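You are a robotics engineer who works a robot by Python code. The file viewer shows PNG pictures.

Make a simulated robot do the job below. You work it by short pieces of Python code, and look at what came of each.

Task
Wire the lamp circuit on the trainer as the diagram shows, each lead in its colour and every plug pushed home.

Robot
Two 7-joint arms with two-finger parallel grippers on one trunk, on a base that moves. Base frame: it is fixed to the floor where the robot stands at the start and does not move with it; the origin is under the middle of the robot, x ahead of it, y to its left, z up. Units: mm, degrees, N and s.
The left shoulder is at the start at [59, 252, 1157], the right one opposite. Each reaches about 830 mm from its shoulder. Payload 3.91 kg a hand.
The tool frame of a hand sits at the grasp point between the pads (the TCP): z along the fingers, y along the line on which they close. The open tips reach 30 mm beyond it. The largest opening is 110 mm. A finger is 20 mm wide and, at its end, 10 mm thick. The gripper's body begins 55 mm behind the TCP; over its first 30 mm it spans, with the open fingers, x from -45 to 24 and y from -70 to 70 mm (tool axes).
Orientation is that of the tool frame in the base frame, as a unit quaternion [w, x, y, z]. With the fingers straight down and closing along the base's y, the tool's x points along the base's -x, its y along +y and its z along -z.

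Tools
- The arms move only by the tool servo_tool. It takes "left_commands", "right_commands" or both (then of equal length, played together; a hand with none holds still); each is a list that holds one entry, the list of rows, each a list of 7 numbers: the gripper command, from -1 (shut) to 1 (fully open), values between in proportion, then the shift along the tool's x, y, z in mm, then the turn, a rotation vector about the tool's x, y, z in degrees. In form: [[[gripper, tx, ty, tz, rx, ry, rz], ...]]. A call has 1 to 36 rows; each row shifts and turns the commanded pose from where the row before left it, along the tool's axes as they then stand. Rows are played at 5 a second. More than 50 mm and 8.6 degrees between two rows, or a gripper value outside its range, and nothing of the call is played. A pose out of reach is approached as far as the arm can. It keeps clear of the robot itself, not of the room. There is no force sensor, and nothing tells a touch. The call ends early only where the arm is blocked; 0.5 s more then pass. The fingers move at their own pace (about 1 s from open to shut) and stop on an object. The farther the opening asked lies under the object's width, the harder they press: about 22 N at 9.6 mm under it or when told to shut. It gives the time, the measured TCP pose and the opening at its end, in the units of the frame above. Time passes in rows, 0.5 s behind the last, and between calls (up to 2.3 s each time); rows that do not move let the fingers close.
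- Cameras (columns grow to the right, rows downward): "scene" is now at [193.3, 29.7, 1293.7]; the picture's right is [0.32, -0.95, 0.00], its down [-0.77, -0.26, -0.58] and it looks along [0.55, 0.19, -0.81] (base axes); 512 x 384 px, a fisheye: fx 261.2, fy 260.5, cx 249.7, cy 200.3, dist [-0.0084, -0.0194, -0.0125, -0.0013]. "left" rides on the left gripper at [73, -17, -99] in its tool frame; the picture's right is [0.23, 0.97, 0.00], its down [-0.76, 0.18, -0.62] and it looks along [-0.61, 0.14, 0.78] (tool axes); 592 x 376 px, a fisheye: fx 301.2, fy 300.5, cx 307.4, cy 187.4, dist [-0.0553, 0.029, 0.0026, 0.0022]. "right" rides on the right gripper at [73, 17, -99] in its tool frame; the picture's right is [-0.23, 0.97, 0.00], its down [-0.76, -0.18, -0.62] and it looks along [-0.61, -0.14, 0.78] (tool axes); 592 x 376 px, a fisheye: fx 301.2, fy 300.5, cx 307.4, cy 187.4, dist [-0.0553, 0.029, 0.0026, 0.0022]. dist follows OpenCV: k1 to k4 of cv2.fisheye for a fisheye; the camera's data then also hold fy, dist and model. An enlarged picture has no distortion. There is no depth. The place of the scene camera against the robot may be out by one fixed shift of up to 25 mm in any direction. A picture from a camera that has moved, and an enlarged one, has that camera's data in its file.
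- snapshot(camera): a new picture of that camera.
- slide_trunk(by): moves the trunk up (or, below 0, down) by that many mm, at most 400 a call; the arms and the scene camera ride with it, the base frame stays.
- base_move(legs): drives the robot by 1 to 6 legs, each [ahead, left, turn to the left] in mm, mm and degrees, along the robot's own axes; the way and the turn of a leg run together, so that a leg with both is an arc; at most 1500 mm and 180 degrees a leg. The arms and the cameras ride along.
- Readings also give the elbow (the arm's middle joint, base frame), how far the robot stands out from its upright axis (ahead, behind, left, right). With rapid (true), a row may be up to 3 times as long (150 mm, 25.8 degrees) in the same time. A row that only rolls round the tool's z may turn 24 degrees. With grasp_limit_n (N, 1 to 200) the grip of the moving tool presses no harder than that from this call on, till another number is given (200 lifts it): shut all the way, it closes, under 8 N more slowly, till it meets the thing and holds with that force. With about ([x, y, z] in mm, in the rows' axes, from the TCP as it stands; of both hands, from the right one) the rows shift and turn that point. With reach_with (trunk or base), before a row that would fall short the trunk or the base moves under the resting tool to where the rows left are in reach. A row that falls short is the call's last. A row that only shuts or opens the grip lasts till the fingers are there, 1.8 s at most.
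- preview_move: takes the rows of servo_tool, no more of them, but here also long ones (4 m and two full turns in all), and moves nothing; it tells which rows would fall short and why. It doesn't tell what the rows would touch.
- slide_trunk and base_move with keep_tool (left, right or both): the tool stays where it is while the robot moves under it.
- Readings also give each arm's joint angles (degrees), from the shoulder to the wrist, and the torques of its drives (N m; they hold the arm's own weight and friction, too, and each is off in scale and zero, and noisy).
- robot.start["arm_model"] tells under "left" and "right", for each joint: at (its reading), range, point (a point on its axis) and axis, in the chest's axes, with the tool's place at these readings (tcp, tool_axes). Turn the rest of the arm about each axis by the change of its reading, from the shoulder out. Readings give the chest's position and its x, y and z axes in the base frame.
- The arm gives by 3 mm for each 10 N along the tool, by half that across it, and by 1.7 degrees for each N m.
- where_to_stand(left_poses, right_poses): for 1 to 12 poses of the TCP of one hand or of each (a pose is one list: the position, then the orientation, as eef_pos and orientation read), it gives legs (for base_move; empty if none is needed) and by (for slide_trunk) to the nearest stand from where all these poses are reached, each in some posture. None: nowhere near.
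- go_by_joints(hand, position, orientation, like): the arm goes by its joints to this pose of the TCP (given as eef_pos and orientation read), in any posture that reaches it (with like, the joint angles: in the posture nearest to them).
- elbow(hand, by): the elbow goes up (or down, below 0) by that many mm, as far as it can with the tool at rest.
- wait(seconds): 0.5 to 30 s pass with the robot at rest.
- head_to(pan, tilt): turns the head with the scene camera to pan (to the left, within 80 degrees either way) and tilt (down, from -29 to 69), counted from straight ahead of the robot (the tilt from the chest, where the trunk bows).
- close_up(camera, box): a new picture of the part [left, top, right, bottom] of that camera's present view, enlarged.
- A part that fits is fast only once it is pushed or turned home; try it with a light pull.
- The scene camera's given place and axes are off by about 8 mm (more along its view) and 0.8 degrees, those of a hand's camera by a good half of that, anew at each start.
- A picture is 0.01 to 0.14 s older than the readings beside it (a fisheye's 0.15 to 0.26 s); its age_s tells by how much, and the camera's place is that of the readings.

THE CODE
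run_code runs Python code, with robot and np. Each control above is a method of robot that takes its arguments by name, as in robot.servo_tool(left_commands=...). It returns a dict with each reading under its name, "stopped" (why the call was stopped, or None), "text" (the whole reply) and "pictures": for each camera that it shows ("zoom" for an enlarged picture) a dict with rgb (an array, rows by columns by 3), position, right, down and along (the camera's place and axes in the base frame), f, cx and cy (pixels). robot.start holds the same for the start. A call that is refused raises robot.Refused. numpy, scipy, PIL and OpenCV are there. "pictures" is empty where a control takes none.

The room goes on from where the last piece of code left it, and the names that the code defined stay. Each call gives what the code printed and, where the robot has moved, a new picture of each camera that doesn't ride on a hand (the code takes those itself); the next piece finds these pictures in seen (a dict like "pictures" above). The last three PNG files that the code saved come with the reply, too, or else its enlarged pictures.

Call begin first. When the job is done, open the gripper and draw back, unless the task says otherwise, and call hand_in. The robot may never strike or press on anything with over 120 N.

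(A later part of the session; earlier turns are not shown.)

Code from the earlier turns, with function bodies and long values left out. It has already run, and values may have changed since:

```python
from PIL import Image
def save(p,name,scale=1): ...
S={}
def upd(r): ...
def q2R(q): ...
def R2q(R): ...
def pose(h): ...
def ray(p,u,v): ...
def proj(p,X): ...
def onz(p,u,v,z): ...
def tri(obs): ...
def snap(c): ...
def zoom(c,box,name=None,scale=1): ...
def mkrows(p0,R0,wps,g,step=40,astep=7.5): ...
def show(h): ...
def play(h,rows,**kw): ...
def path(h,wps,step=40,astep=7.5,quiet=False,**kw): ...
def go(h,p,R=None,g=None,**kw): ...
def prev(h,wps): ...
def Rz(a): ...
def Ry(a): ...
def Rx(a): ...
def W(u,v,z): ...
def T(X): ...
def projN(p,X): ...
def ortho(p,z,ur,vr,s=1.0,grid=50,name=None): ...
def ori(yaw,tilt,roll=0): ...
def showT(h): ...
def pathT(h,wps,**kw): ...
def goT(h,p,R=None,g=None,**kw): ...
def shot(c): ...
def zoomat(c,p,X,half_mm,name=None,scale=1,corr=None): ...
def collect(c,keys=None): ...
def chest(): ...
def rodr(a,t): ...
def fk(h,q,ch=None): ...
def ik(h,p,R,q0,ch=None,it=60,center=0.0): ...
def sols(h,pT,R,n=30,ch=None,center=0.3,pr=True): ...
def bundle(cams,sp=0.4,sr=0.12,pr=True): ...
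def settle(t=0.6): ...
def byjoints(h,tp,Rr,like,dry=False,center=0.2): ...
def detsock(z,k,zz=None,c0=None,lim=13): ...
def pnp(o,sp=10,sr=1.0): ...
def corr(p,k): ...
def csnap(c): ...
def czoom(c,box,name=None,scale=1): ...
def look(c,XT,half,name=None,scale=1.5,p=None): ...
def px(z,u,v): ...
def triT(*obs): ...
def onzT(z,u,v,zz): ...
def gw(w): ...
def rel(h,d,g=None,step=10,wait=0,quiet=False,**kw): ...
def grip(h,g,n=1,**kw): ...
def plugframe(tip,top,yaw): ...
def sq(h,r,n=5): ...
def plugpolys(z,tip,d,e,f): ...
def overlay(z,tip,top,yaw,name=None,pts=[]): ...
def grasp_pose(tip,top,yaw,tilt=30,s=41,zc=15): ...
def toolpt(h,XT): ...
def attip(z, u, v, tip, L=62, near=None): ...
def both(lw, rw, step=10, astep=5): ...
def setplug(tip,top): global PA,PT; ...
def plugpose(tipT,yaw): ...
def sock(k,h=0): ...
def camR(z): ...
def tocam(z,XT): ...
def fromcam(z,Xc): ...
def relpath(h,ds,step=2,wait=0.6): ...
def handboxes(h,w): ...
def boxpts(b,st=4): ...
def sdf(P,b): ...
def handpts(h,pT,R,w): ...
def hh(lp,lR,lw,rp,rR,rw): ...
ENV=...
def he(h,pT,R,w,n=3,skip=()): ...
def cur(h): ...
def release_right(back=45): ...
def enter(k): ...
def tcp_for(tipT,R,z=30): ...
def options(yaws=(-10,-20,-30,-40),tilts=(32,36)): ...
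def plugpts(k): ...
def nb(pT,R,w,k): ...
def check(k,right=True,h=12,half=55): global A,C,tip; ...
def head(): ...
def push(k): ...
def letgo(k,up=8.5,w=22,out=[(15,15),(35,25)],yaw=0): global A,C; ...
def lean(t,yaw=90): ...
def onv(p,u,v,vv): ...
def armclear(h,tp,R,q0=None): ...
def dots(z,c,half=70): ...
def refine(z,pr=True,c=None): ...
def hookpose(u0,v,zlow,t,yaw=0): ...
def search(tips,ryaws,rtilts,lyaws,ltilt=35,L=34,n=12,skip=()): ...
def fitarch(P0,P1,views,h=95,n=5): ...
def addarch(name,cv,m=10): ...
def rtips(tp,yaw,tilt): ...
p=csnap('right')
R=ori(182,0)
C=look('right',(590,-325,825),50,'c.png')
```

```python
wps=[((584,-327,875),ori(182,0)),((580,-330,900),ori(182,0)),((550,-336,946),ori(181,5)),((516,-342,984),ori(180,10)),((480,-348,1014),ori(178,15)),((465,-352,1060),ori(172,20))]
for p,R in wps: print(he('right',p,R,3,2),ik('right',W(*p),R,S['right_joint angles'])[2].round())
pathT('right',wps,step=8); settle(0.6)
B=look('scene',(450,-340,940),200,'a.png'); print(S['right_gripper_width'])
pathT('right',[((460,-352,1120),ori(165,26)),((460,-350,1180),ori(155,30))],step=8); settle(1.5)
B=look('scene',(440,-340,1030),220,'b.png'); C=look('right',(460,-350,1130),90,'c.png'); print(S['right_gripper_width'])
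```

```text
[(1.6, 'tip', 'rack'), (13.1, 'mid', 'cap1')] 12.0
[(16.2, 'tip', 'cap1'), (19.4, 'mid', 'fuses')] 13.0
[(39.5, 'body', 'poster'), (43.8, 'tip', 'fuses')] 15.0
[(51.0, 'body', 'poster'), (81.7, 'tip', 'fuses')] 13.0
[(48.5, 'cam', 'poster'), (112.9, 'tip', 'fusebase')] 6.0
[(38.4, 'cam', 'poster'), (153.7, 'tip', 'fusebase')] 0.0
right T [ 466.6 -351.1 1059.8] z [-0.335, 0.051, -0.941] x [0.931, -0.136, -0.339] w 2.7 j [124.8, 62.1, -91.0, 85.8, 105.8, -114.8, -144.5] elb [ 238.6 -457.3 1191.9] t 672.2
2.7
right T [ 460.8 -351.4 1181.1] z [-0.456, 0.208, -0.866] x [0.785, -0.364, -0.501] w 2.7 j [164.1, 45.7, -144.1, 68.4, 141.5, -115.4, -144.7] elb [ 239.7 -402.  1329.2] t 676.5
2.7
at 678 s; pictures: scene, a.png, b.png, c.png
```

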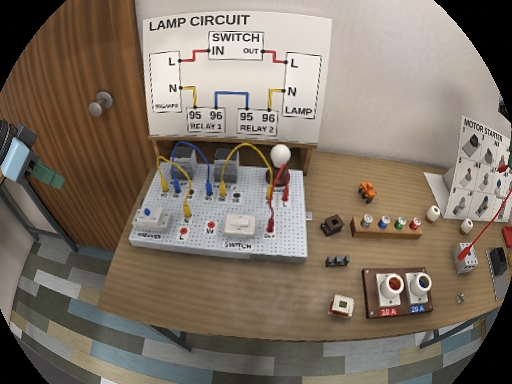

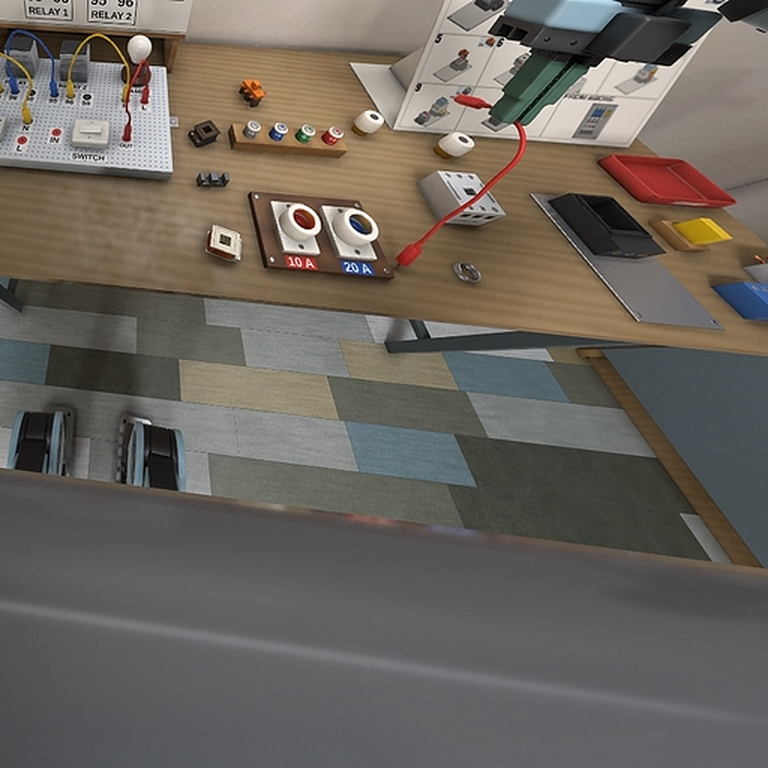

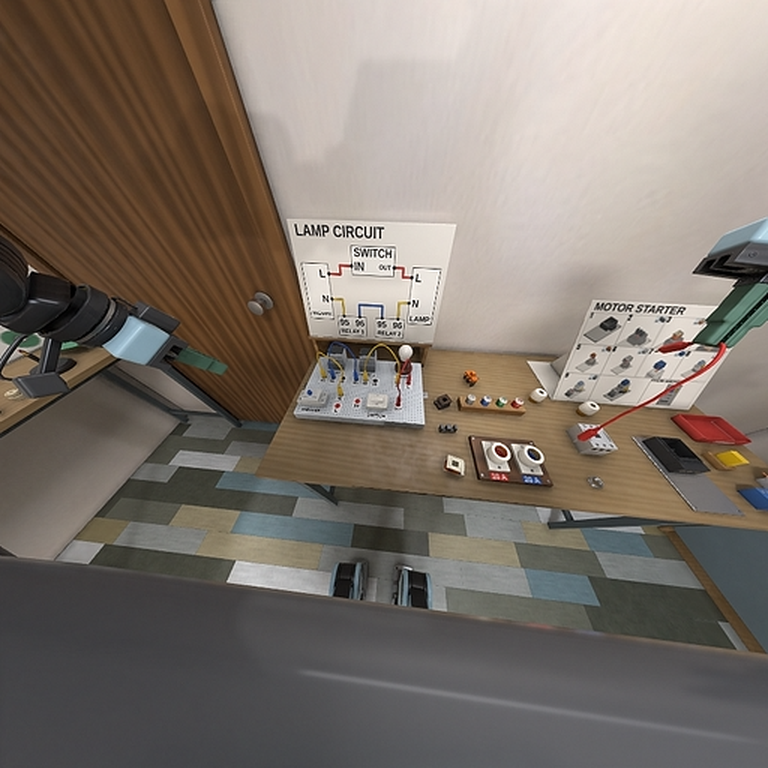

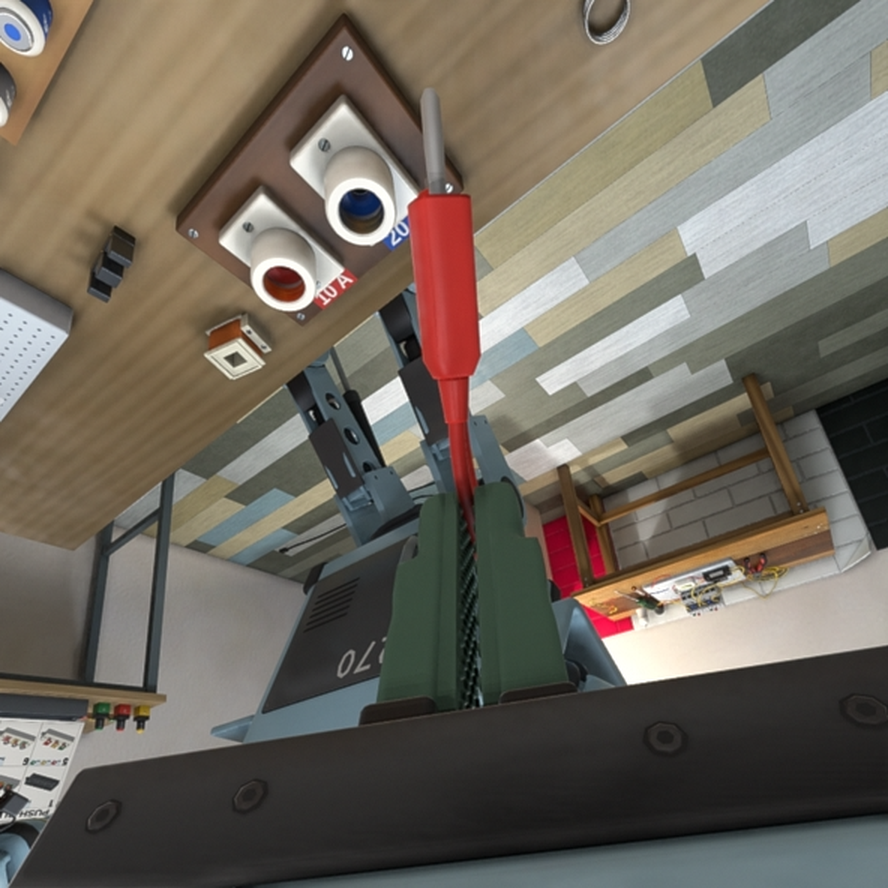

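```python
r=pathT('right',[((470,-320,1185),ori(125,28)),((470,-250,1185),ori(95,30)),((455,-120,1180),ori(90,30))],step=9,astep=4); print(r['stopped']); settle(1.5); showT('right')
B=look('scene',(455,-70,1040),200,'b.png')
```

```text
right T [ 454.  -119.7 1180.1] z [-0.001, 0.5, -0.866] x [-0.001, -0.866, -0.5] w 2.7 j [149.4, 54.3, -101.9, 105.1, 132.5, -77.2, -39.3] elb [ 245.5 -426.4 1275.1] t 684.7
None
right T [ 454.2 -120.1 1179.9] z [-0.001, 0.5, -0.866] x [-0.001, -0.866, -0.5] w 2.7 j [149.3, 54.3, -101.9, 105.1, 132.6, -77.2, -39.3] elb [ 245.5 -426.4 1275.1] t 686.2
at 686 s; pictures: scene, b.png
```

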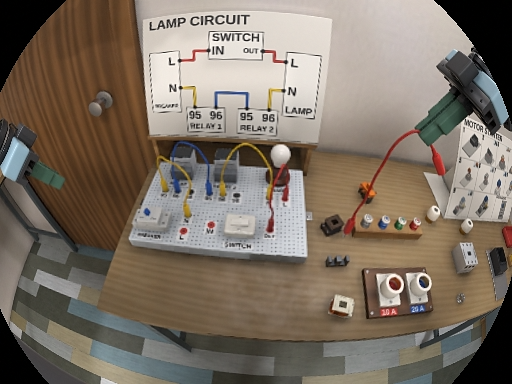

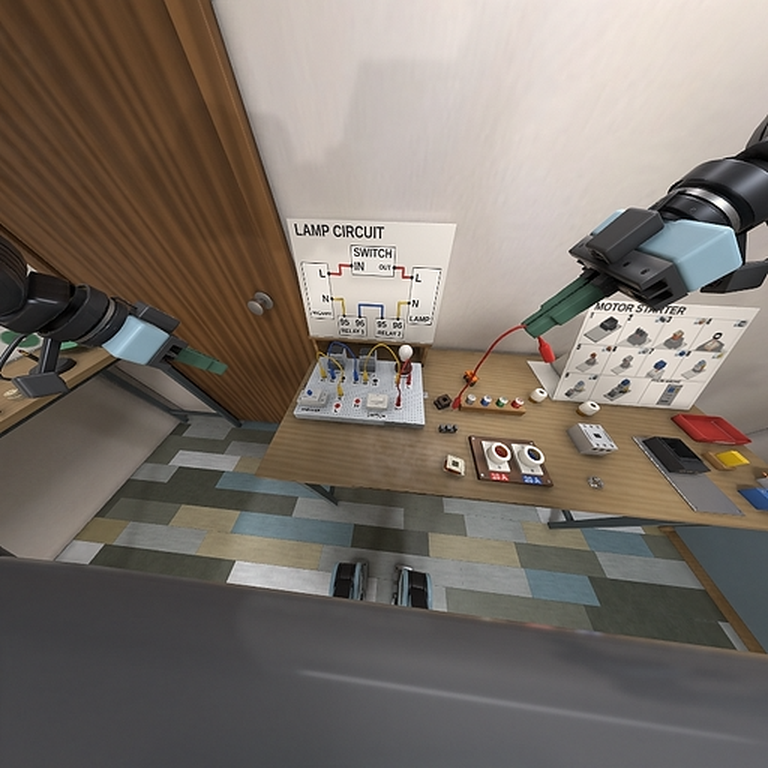

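```python
r=upd(robot.base_move(legs=[[-50,0,0]])); print(r['stopped'],T([S['robot x, y, heading'][0],S['robot x, y, heading'][1],0]),S['robot x, y, heading'][2]); settle(0.6); showT('right'); showT('left')
pathT('right',[((430,-40,1182),ori(90,30)),((440,90,1180),ori(90,30)),((470,128,1168),ori(90,30))],step=8)
pathT('left',[((400,330,1020),ori(-35,30)),((424,250,965),ori(-45,32))],step=20,astep=6)
grip('left',gw(70),2); settle(3)
A=refine(look('left',(470,190,940),60,'a.png')); B=refine(look('scene',(470,190,940),70,'b.png'))
```

```text
None [-49.1  74.7   0. ] 21.4
right T [ 404.7 -121.  1180.5] z [-0.003, 0.502, -0.865] x [-0.002, -0.865, -0.502] w 2.7 j [149.3, 54.3, -101.9, 105.1, 132.6, -77.2, -39.3] elb [ 194.9 -431.7 1275.8] t 688.8
left T [ 367.4  427.6 1080.7] z [0.387, -0.177, -0.905] x [-0.82, 0.382, -0.426] w 18.7 j [104.4, 84.3, -59.6, 129.7, 93.0, -82.6, 21.2] elb [  70.5  655.4 1162.9] t 688.8
right T [ 471.6  130.2 1167.8] z [0.0, 0.499, -0.867] x [0.005, -0.867, -0.499] w 2.7 j [142.3, 13.7, -100.1, 78.5, 131.0, -65.8, -29.8] elb [ 307.6 -226.  1304.6] t 696.2
left T [425.1 251.2 964.8] z [0.372, -0.375, -0.849] x [-0.6, 0.6, -0.529] w 18.7 j [93.0, 57.0, -70.7, 126.2, 69.0, -67.9, 23.2] elb [ 206.6  589.3 1086.7] t 699.2
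width 70.5
left ['IN', 'R2_98'] 86 dots [0.3, 0.08, -0.45, 0.07, 0.03, -0.04] 0.13
scene ['IN', 'R2_98'] 121 dots [0.14, -0.04, -0.02, 0.01, 0.0, 0.0] 0.07
at 703 s; pictures: scene, a.png, b.png
```

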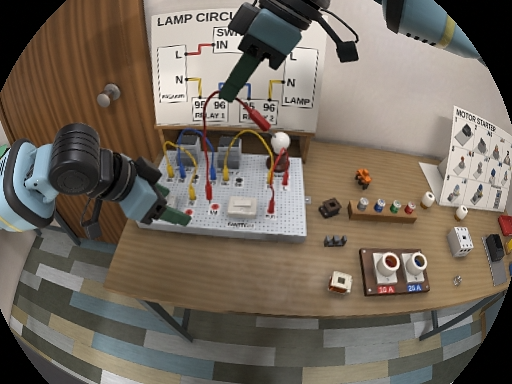

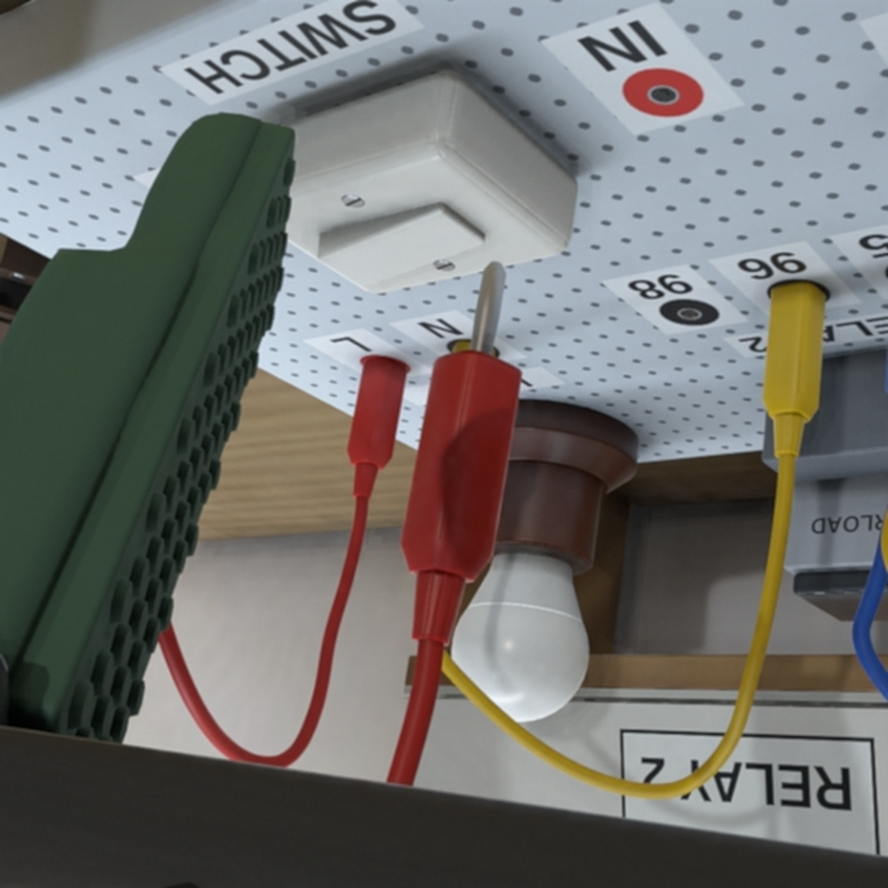

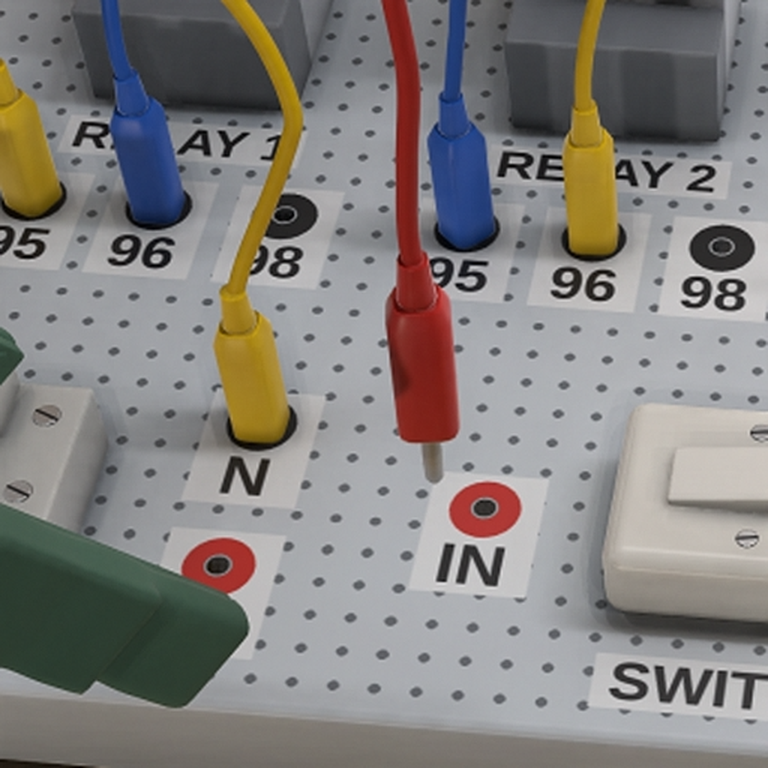

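```python
r1=triT((A,496,263),(B,434,482)); r2=triT((A,431,639),(B,410,260)); print(r1,r2); tip,top=r1[0],r2[0]; print(np.linalg.norm(tip-top))
ims=[]
for yaw in (-25,-12,0,12):
    a=overlay(A,tip,top,yaw)[240:680,370:570]; b=overlay(B,tip,top,yaw)[220:520,320:520]; ims.append(np.vstack([a,b]))
Image.fromarray(np.hstack(ims)).save('o.png')
```

```text
(array([474.4, 187. , 906.4]), [0.1, 0.1]) (array([475.7, 185.1, 968.2]), [0.0, 0.0])
61.87102997802772
at 703 s; pictures: o.png
```

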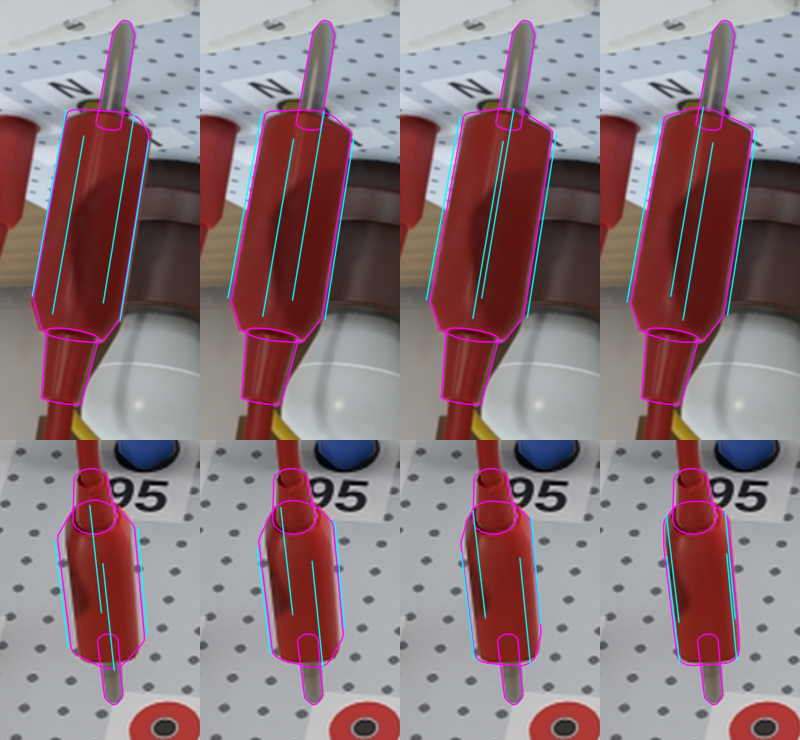

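```python
gp,gR,e=grasp_pose(tip,top,3,35,s=35.5,zc=22)
print(gp,he('left',gp,gR,34,2),hh(gp,gR,34,*cur('right')[:2],3)[:1],ik('left',W(*gp),gR,S['left_joint angles'])[:3],ik('left',W(*(gp-e*45)),gR,S['left_joint angles'])[:3])
pathT('left',[((410,235,965),ori(-22,34),gw(34)),(gp-e*45,gR)],step=10); pathT('left',[(gp,gR)],step=6); settle(0.8); showT('left')
A=refine(look('left',tip+[0,0,30],50)); overlay(A,tip,top,8,'a.png'); print(toolpt('left',tip),toolpt('left',top))
```

```text
[462.9 184.7 960.1] [(52.5, 'tip', 'archY21'), (52.6, 'tip', 'archY20')] [(40.2, 'box', 'tip')] (array([ 94.7,  30.6, -74.9, 118.3,  42.3, -99.6,  79.8]), np.float64(0.0003694472436703115), np.float64(15.37341276755403)) (array([  93.4,   31. ,  -75.4,  126.8,   42. , -105.2,   85.5]), np.float64(1.41051183204621e-06), np.float64(9.822054547335384))
left T [417.1 181.8 961.8] z [0.555, 0.052, -0.83] x [-0.83, -0.032, -0.557] w 34.2 j [92.7, 30.8, -74.8, 127.0, 41.6, -105.6, 85.6] elb [ 295.2  472.3 1054.2] t 705.6
left T [463.8 185.9 958.9] z [0.553, 0.061, -0.831] x [-0.831, -0.025, -0.555] w 34.2 j [94.3, 30.6, -74.9, 118.2, 42.0, -99.9, 79.7] elb [ 297.8  472.5 1060.1] t 707.5
left T [463.8 185.9 959. ] z [0.553, 0.061, -0.831] x [-0.831, -0.025, -0.555] w 34.2 j [94.4, 30.5, -74.9, 118.3, 42.0, -99.9, 79.7] elb [ 297.8  472.5 1060.1] t 708.3
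left ['IN', 'BL', 'R2_98', 'R1_98'] 128 dots [0.35, -1.38, -0.41, -0.05, 0.04, 0.04] 0.18
[20.4 -1.4 49.6] [-15.   -1.   -1.1]
at 708 s; pictures: scene, a.png
```

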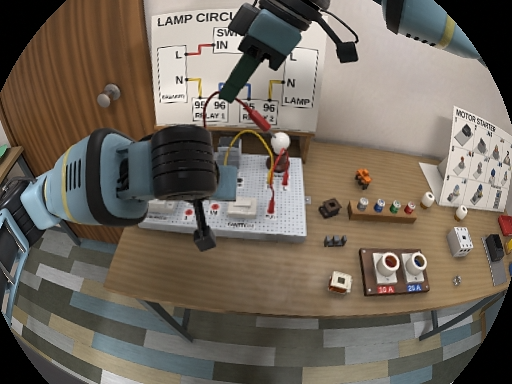

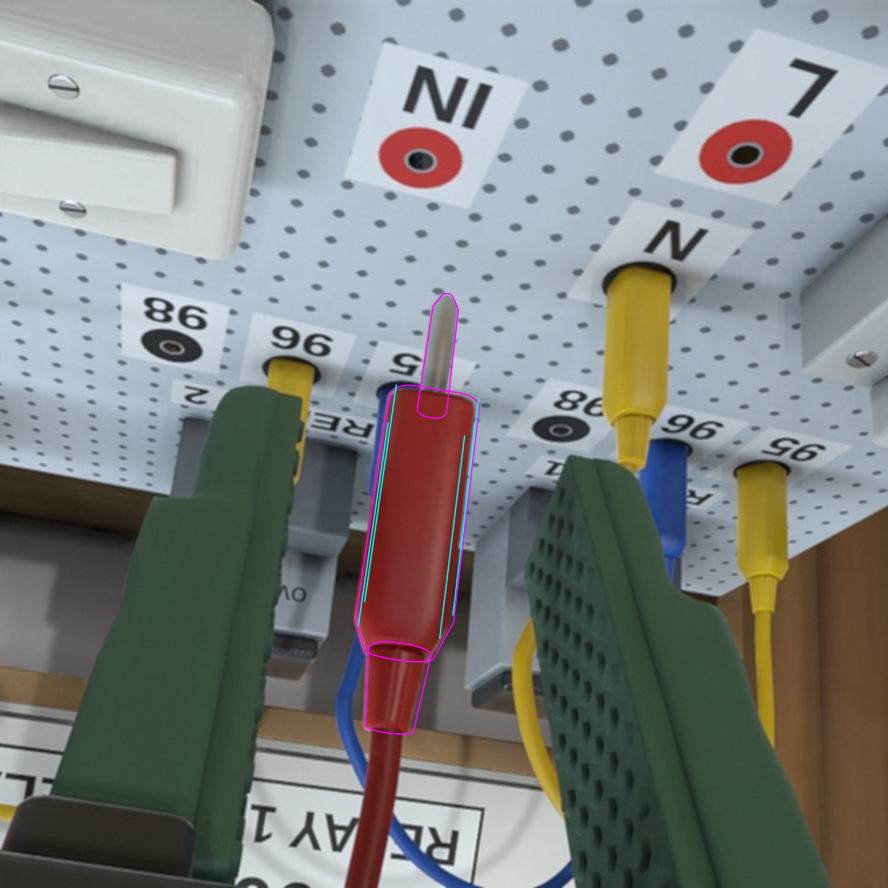

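```python
relpath('left',[(0,-1,0.5)],step=2)
grip('left',gw(18),2); grip('left',-1,2); setplug(tip,top)
k='BL'
for yaw in (0,-10,-20):
    p,R=plugpose(sock(k,-18.5),yaw); p2,_=plugpose(sock(k,14),yaw)
    print(yaw,p,he('left',p,R,20,5),ik('left',W(*p),R,S['left_joint angles'])[1:3])
    for rp in [(470,115,1020),(480,120,1030),(455,110,1010)]:
        print('   ',rp,hh(p2,R,12,np.array(rp),ori(90,30),3)[:1],he('right',rp,ori(90,30),3,1))
```

```text
left T [464.5 185.  959.8] z [0.553, 0.061, -0.831] x [-0.831, -0.025, -0.555] w 34.2 j [94.5, 30.3, -74.8, 118.2, 42.1, -100.0, 79.7] elb [ 296.4  472.8 1058. ] t 709.4
width 18.4
width 11.1
PT [21.4 -0.5 49.9] PA [0.573, -0.003, 0.82] angle 34.9
0 [480.5 245.  883.7] [(4.3, 'tip', 'board'), (11.9, 'mid', 'breaker'), (20.9, 'tip', 'plugBN'), (32.1, 'tip', 'table'), (35.4, 'tip', 'archY20')] (np.float64(0.0003150832292709697), np.float64(27.52311102108756))
    (470, 115, 1020) [(36.6, 'body', 'tip')] [(53.9, 'mid', 'archR3')]
    (480, 120, 1030) [(36.7, 'body', 'tip')] [(60.1, 'mid', 'archR3')]
    (455, 110, 1010) [(41.1, 'body', 'tip')] [(54.1, 'fbase', 'archR3')]
-10 [480.7 246.9 883.7] [(4.3, 'tip', 'board'), (7.5, 'fbase', 'breaker'), (19.1, 'tip', 'plugBN'), (32.1, 'tip', 'table'), (33.7, 'fbase', 'lever')] (np.float64(3.471359565584307e-06), np.float64(27.033034379670596))
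    (470, 115, 1020) [(45.5, 'body', 'tip')] [(53.9, 'mid', 'archR3')]
    (480, 120, 1030) [(47.9, 'body', 'tip')] [(60.1, 'mid', 'archR3')]
    (455, 110, 1010) [(47.6, 'body', 'tip')] [(54.1, 'fbase', 'archR3')]
-20 [481.2 248.8 883.7] [(4.1, 'fbase', 'breaker'), (4.3, 'tip', 'board'), (16.3, 'tip', 'plugBN'), (30.4, 'fbase', 'lever'), (32.1, 'tip', 'table')] (np.float64(4.665731391366336e-05), np.float64(27.570042733427755))
    (470, 115, 1020) [(55.2, 'body', 'tip')] [(53.9, 'mid', 'archR3')]
    (480, 120, 1030) [(59.0, 'body', 'tip')] [(60.1, 'mid', 'archR3')]
    (455, 110, 1010) [(55.1, 'body', 'tip')] [(54.1, 'fbase', 'archR3')]
at 711 s; pictures: scene
```

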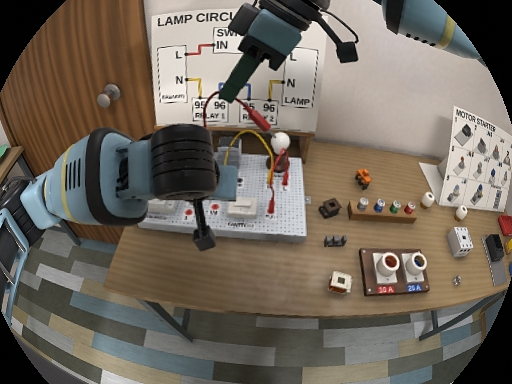

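```python
yaw=-5; Rr=ori(90,30)
lw=[plugpose((477,208,902),0),plugpose((485,235,885),yaw),plugpose(sock(k,15),yaw)]
rw=[((470,122,1120),Rr),((462,118,1060),Rr),((458,122,1010),Rr)]
for (a,Ra),(b,Rb) in zip(lw,rw): print(he('left',a,Ra,12,1),he('right',b,Rb,3,1),hh(a,Ra,12,np.array(b),Rb,3)[:1],np.linalg.norm(np.array(b)+[0,14,-24]-a-[12,0,8]).round())
both(lw,rw,step=8); settle(1.2)
A=refine(look('left',sock(k,38),55,'a.png')); C=refine(look('right',sock(k,38),55,'c.png'))
```

```text
[(43.7, 'tip', 'archY20')] [(129.9, 'tip', 'archR3')] [(34.4, 'wrist', 'tip')] 151.0
[(30.4, 'tip', 'archY20')] [(83.5, 'tip', 'archR3')] [(33.7, 'body', 'tip')] 140.0
[(20.7, 'tip', 'plugBN')] [(58.1, 'fbase', 'archR3')] [(32.2, 'body', 'tip')] 130.0
left T [477.1 246.5 917.4] z [0.572, -0.042, -0.819] x [-0.817, 0.065, -0.573] w 11.0 j [87.9, 43.7, -75.5, 118.9, 39.1, -81.9, 68.2] elb [ 246.3  535.5 1054.4] t 715.9
right T [ 456.5  120.7 1009.1] z [0.002, 0.501, -0.865] x [0.002, -0.865, -0.501] w 2.7 j [130.5, 16.6, -109.8, 91.3, 119.1, -47.4, -26.7] elb [ 327.  -244.4 1244.3] t 715.9
left ['IN', 'BL'] 110 dots [0.79, -0.09, -0.32, 0.0, 0.04, -0.03] 0.24
right [] 74 dots [1.12, -0.56, -0.14, 0.05, 0.01, 0.04] 0.11
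at 717 s; pictures: scene, a.png, c.png
```

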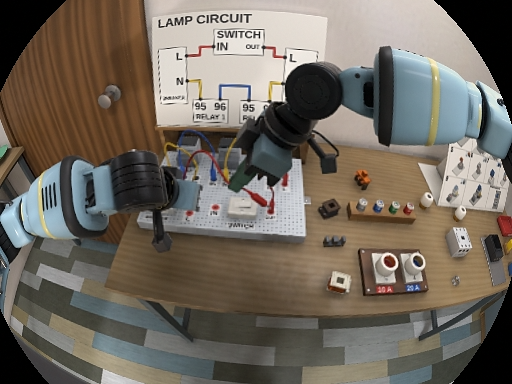

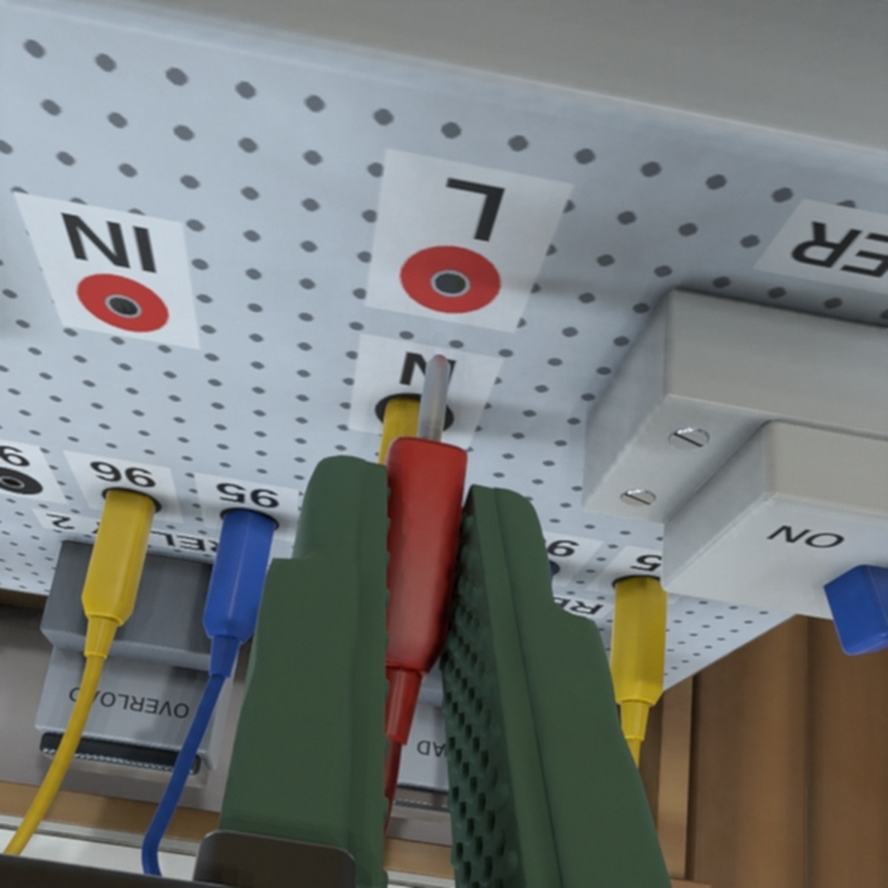

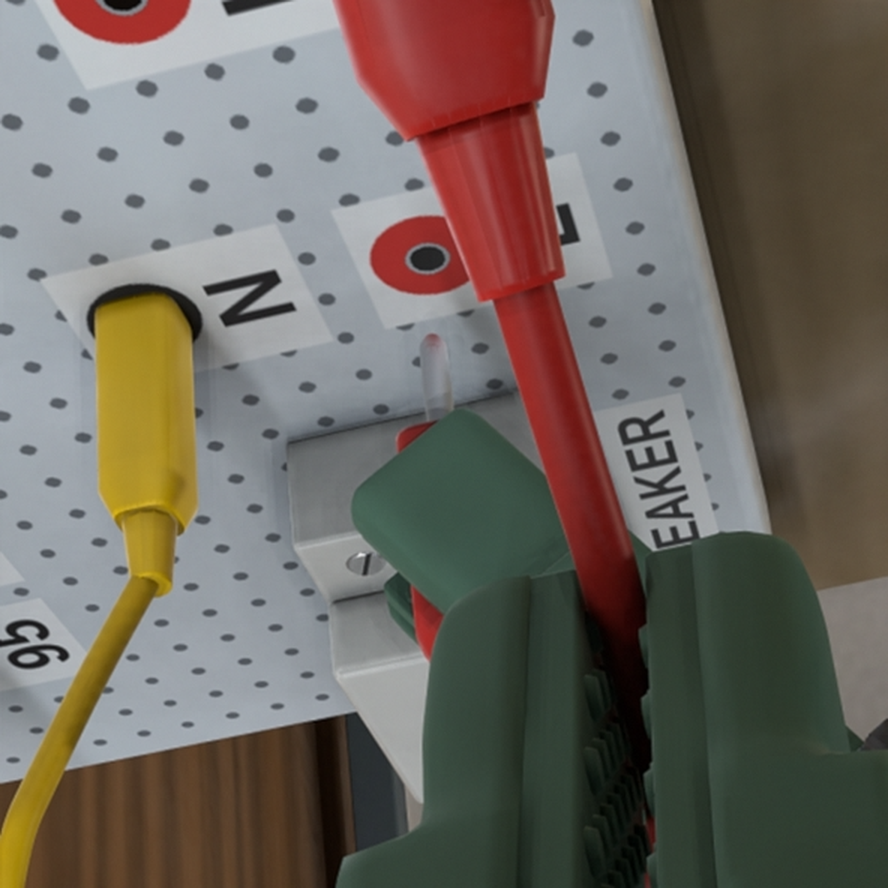

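```python
goT('right',(438,120,1005),Rr,step=6); settle(1.0)
A=refine(look('left',sock(k,38),55,'a.png')); C=refine(look('right',sock(k,38),55,'c.png'))
```

```text
right T [ 439.6  119.4 1004.9] z [-0.0, 0.499, -0.866] x [-0.003, -0.866, -0.499] w 2.7 j [131.2, 17.7, -110.5, 95.8, 117.2, -45.5, -23.2] elb [ 325.7 -253.3 1245.4] t 718.2
left ['IN', 'BL'] 109 dots [0.77, -0.11, -0.32, -0.0, 0.04, -0.03] 0.24
right ['BL'] 82 dots [-0.48, -0.48, -0.0, 0.05, -0.09, 0.02] 0.12
at 719 s; pictures: scene, a.png, c.png
```

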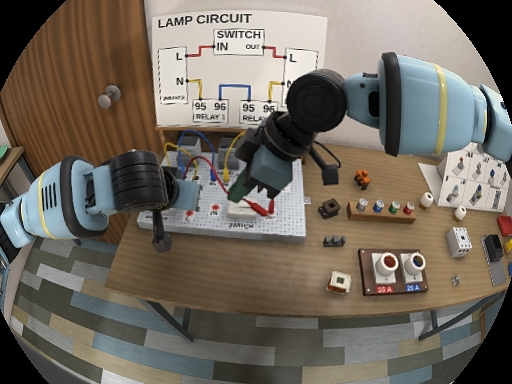

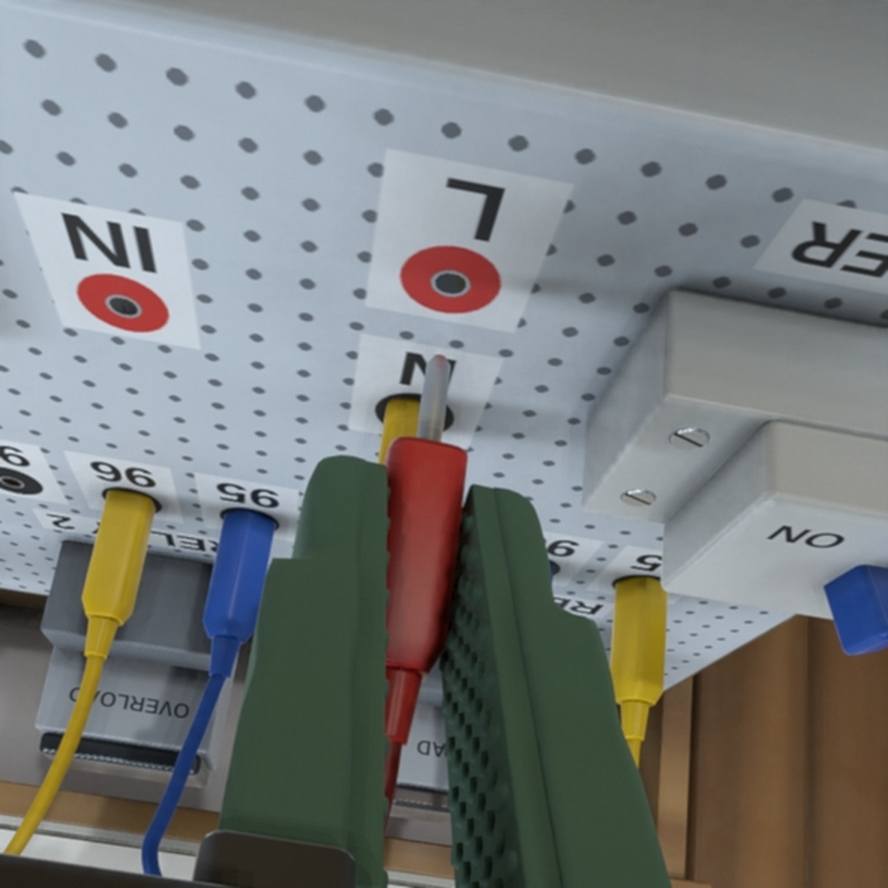

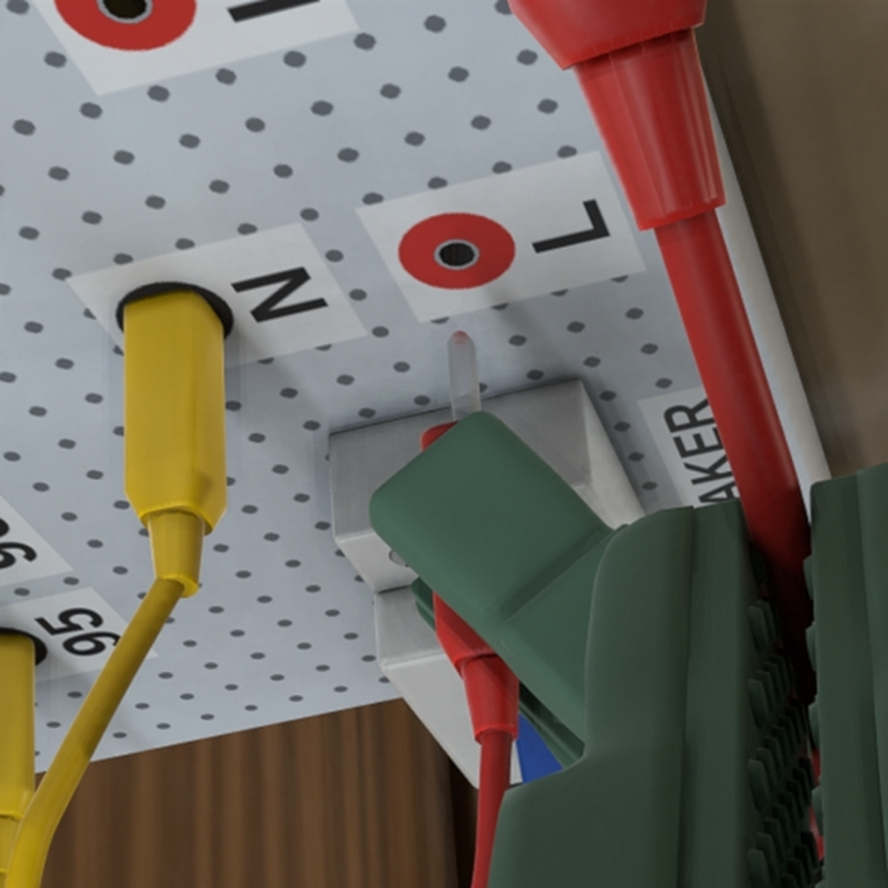

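```python
r1=triT((A,441,355),(C,460,331)); r2=triT((A,391,738),(C,496,735)); print(r1,r2); tip,top=r1[0],r2[0]; print(np.linalg.norm(tip-top))
setplug(tip,top); TC=tocam(A,tip); TC2=tocam(A,top)
overlay(A,tip,top,yaw,'b.png')
assert np.linalg.norm(tip[:2]-sock(k)[:2])<5 and abs(np.linalg.norm(tip-top)-62)<2
goT('left',*plugpose(sock(k,9),yaw),step=3); settle(0.7); check(k,right=False)
enter(k)
```

```text
(array([492. , 244.8, 862.3]), [0.1, 0.1]) (array([491.8, 245. , 924.4]), [0.1, 0.1])
62.032607030734404
PT [19.4 -0.7 53.8] PA [0.571, -0.005, 0.821] angle 34.8
left T [477.9 246.1 913. ] z [0.573, -0.047, -0.818] x [-0.815, 0.074, -0.575] w 11.0 j [87.5, 43.9, -75.7, 118.8, 38.7, -81.2, 67.9] elb [ 243.2  537.9 1051.1] t 720.0
left ['IN', 'BL'] 94 dots [1.34, -0.67, -0.62, -0.06, 0.07, 0.03] 0.24
tip-socket (rigid grasp) [0.  0.1 9.2] torques [14.56, 2.0, 6.05, 3.38, -0.79, -0.02, -0.13]
left T [479.1 246.2 906.9] z [0.567, -0.049, -0.822] x [-0.818, 0.078, -0.569] w 11.0 j [87.0, 43.7, -75.9, 118.2, 38.5, -80.5, 67.5] elb [ 247.1  536.1 1050.3] t 722.4
left ['IN', 'BL'] 90 dots [0.75, -0.29, 0.2, -0.14, 0.01, -0.05] 0.25
tip-socket (rigid grasp) [-0.  -0.8  3.3] torques [14.35, 1.5, 6.07, 3.54, -0.8, -0.01, -0.12]
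left T [478.2 246.3 899.2] z [0.567, -0.049, -0.822] x [-0.818, 0.078, -0.569] w 11.0 j [86.0, 43.8, -76.3, 117.8, 37.4, -79.6, 67.5] elb [ 244.   535.6 1047.2] t 724.3
left ['IN'] 92 dots [-0.78, 0.32, -0.77, -0.03, 0.04, -0.07] 0.29
tip-socket (rigid grasp) [-0.1  0.2 -5.1] torques [13.85, 1.8, 5.37, 3.43, -0.6, -0.13, -0.14]
right ['IN'] 70 dots [-0.39, -0.36, -0.45, 0.03, -0.07, 0.01] 0.12
at 724 s; pictures: scene, b.png, a.png, c.png
```

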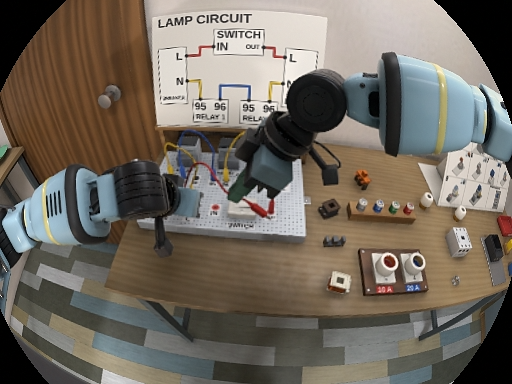

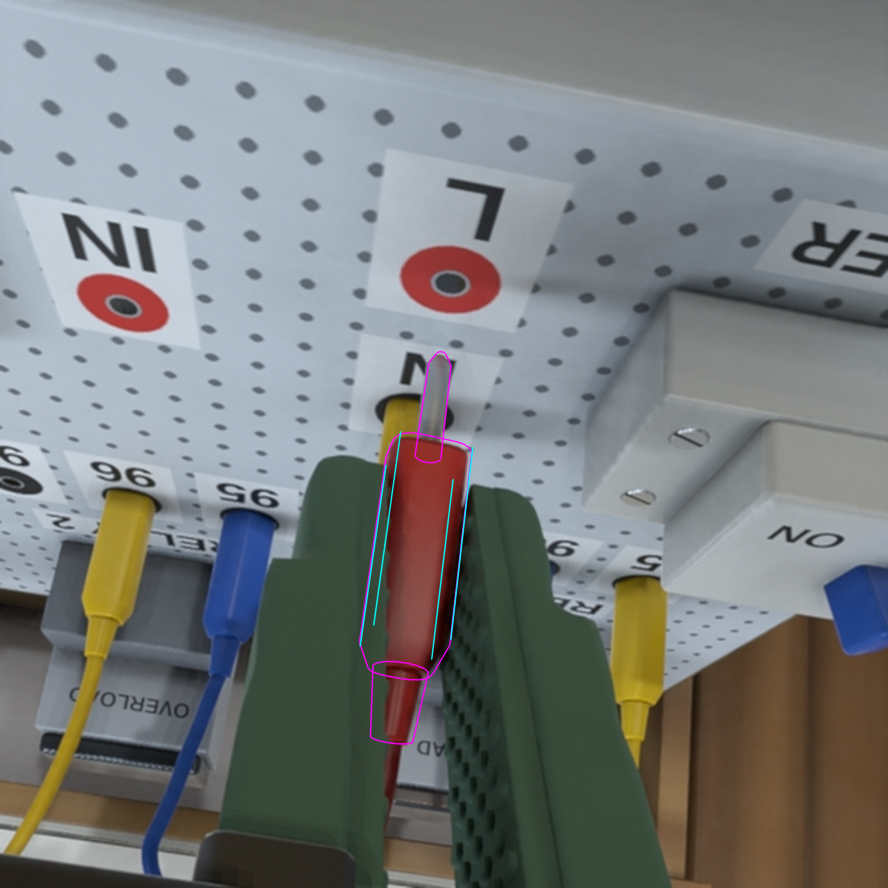

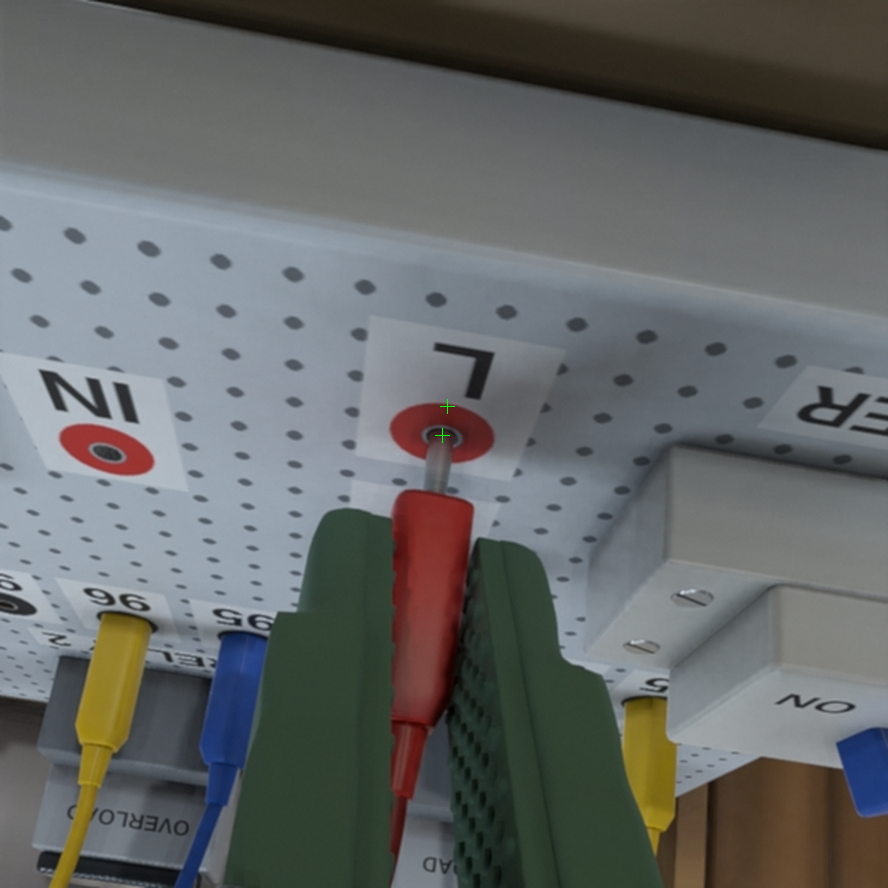

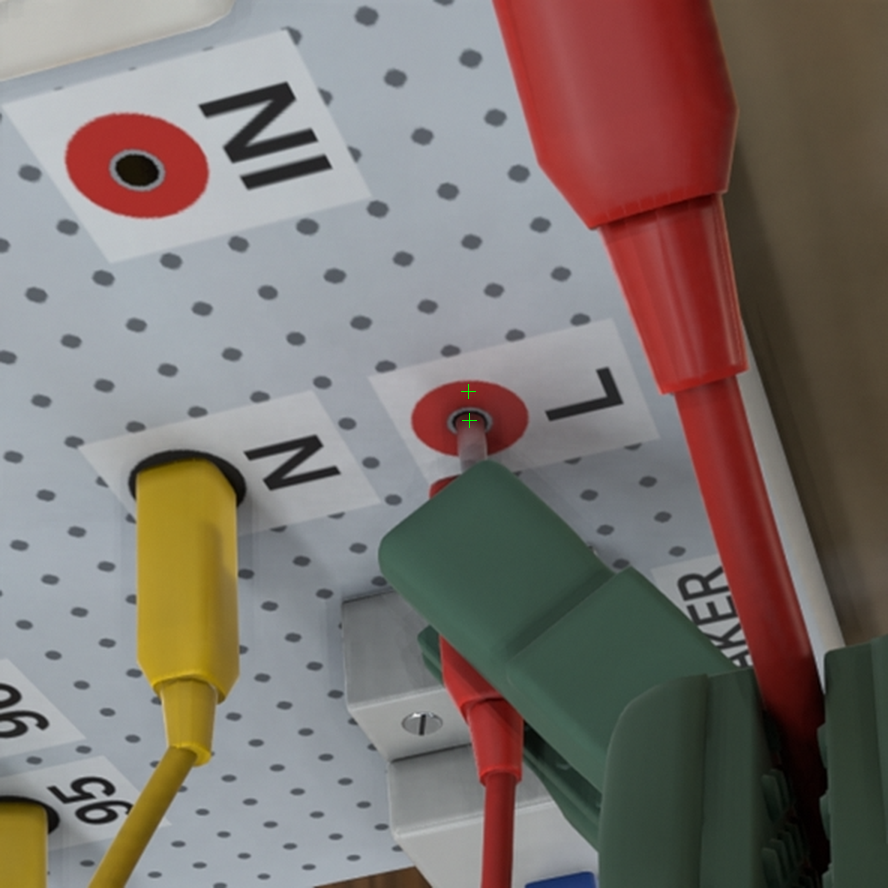

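```python
push(k); lp,lR=cur('left')[:2]; print(hh(lp+[-45,4,45],lR,19,*cur('right')[:2],3)[:1])
```

```text
left T [477.8 245.2 888.5] z [0.573, -0.048, -0.818] x [-0.815, 0.076, -0.575] w 11.0 j [84.8, 43.6, -76.6, 117.1, 35.8, -78.5, 67.6] elb [ 240.8  534.2 1037.3] t 727.0
left ['IN'] 77 dots [0.53, -0.0, -0.57, 0.0, 0.11, 0.03] 0.24
tip-socket (rigid grasp) [  0.    0.2 -14.6] torques [9.83, 1.9, 2.39, 1.79, -0.01, -0.04, -0.1]
w 11.0
left T [478.1 245.3 884.6] z [0.572, -0.05, -0.819] x [-0.815, 0.075, -0.574] w 11.0 j [84.3, 43.6, -76.7, 116.9, 35.2, -78.1, 67.7] elb [ 238.4  537.5 1035.2] t 728.3
left ['IN'] 75 dots [-0.47, -0.32, 0.16, -0.05, 0.02, -0.0] 0.24
tip-socket (rigid grasp) [  0.1   0.1 -18.6] torques [8.68, 2.03, 1.6, 1.79, 0.25, -0.05, -0.13]
left T [478.1 245.3 884.4] z [0.578, -0.05, -0.815] x [-0.811, 0.077, -0.58] w 11.0 j [84.2, 43.6, -76.7, 116.9, 34.9, -78.0, 67.8] elb [ 238.4  537.5 1035.2] t 729.5
left ['IN'] 75 dots [-0.53, -0.37, -0.32, -0.07, 0.02, 0.01] 0.24
tip-socket (rigid grasp) [  0.3   0.1 -18.7] torques [7.31, 2.08, 0.37, 1.22, 0.61, -0.1, -0.16]
right ['IN'] 62 dots [0.72, -0.48, -0.45, 0.03, 0.05, -0.03] 0.12
[(38.1, 'body', 'tip')]
at 730 s; pictures: scene, a.png, c.png
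```

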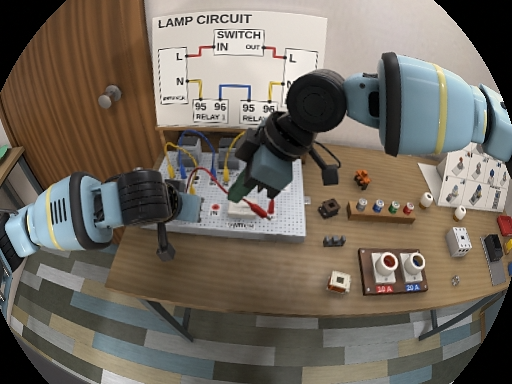

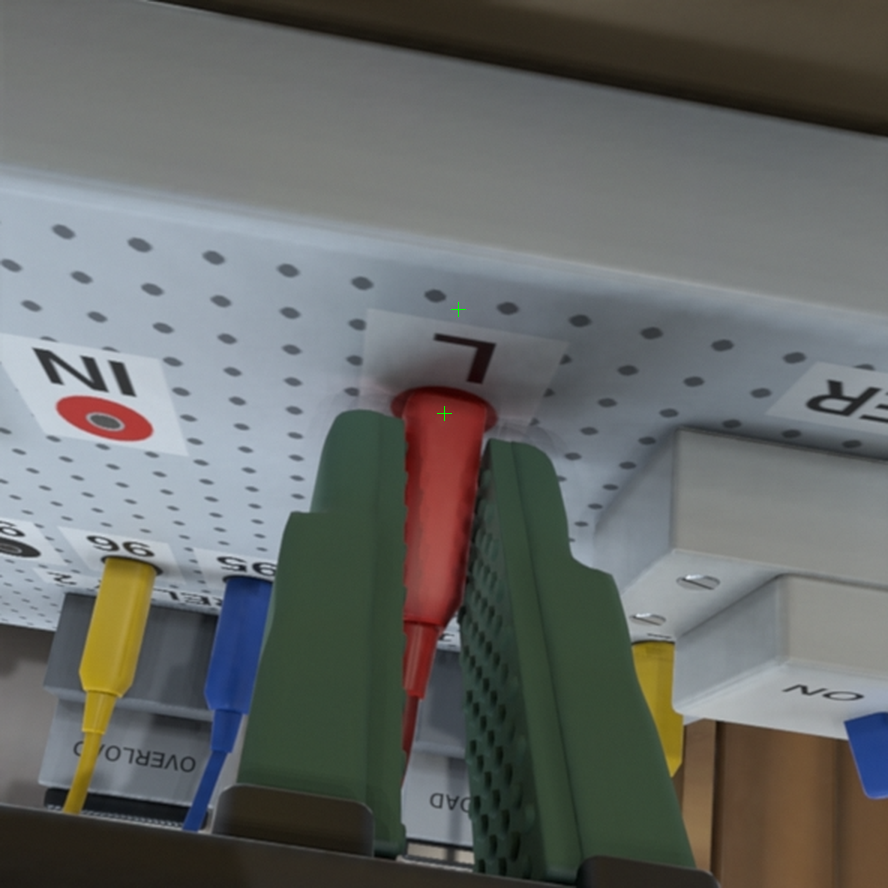

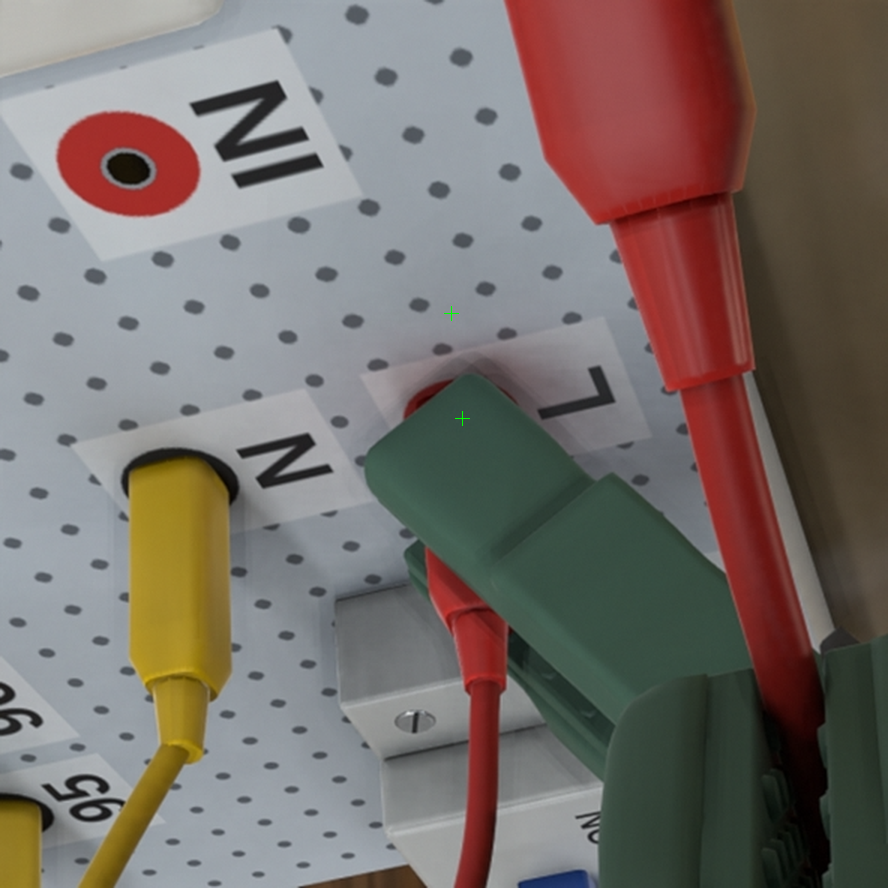

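```python
letgo(k,w=20,out=[(18,12),(35,20)],yaw=-5)
B=refine(look('scene',(460,150,940),130,'b.png'))
```

```text
left T [478.5 245.3 884.6] z [0.567, -0.051, -0.822] x [-0.819, 0.077, -0.569] w 11.0 j [84.4, 43.6, -76.5, 116.9, 35.6, -78.4, 67.5] elb [ 238.4  537.5 1035.2] t 731.0
width 20.1
left T [425.5 251.3 915.5] z [0.567, -0.048, -0.822] x [-0.819, 0.076, -0.569] w 20.1 j [85.6, 48.0, -75.8, 129.9, 37.3, -85.7, 72.6] elb [ 227.8  551.5 1050.3] t 734.8
left ['IN'] 78 dots [-0.06, -0.62, -0.88, -0.03, 0.05, 0.02] 0.17
right ['IN'] 73 dots [-0.19, -0.52, -0.32, 0.01, -0.07, 0.01] 0.11
scene ['IN'] 68 dots [0.09, -0.14, 0.18, 0.01, 0.0, -0.0] 0.06
at 735 s; pictures: scene, a.png, c.png, b.png
```

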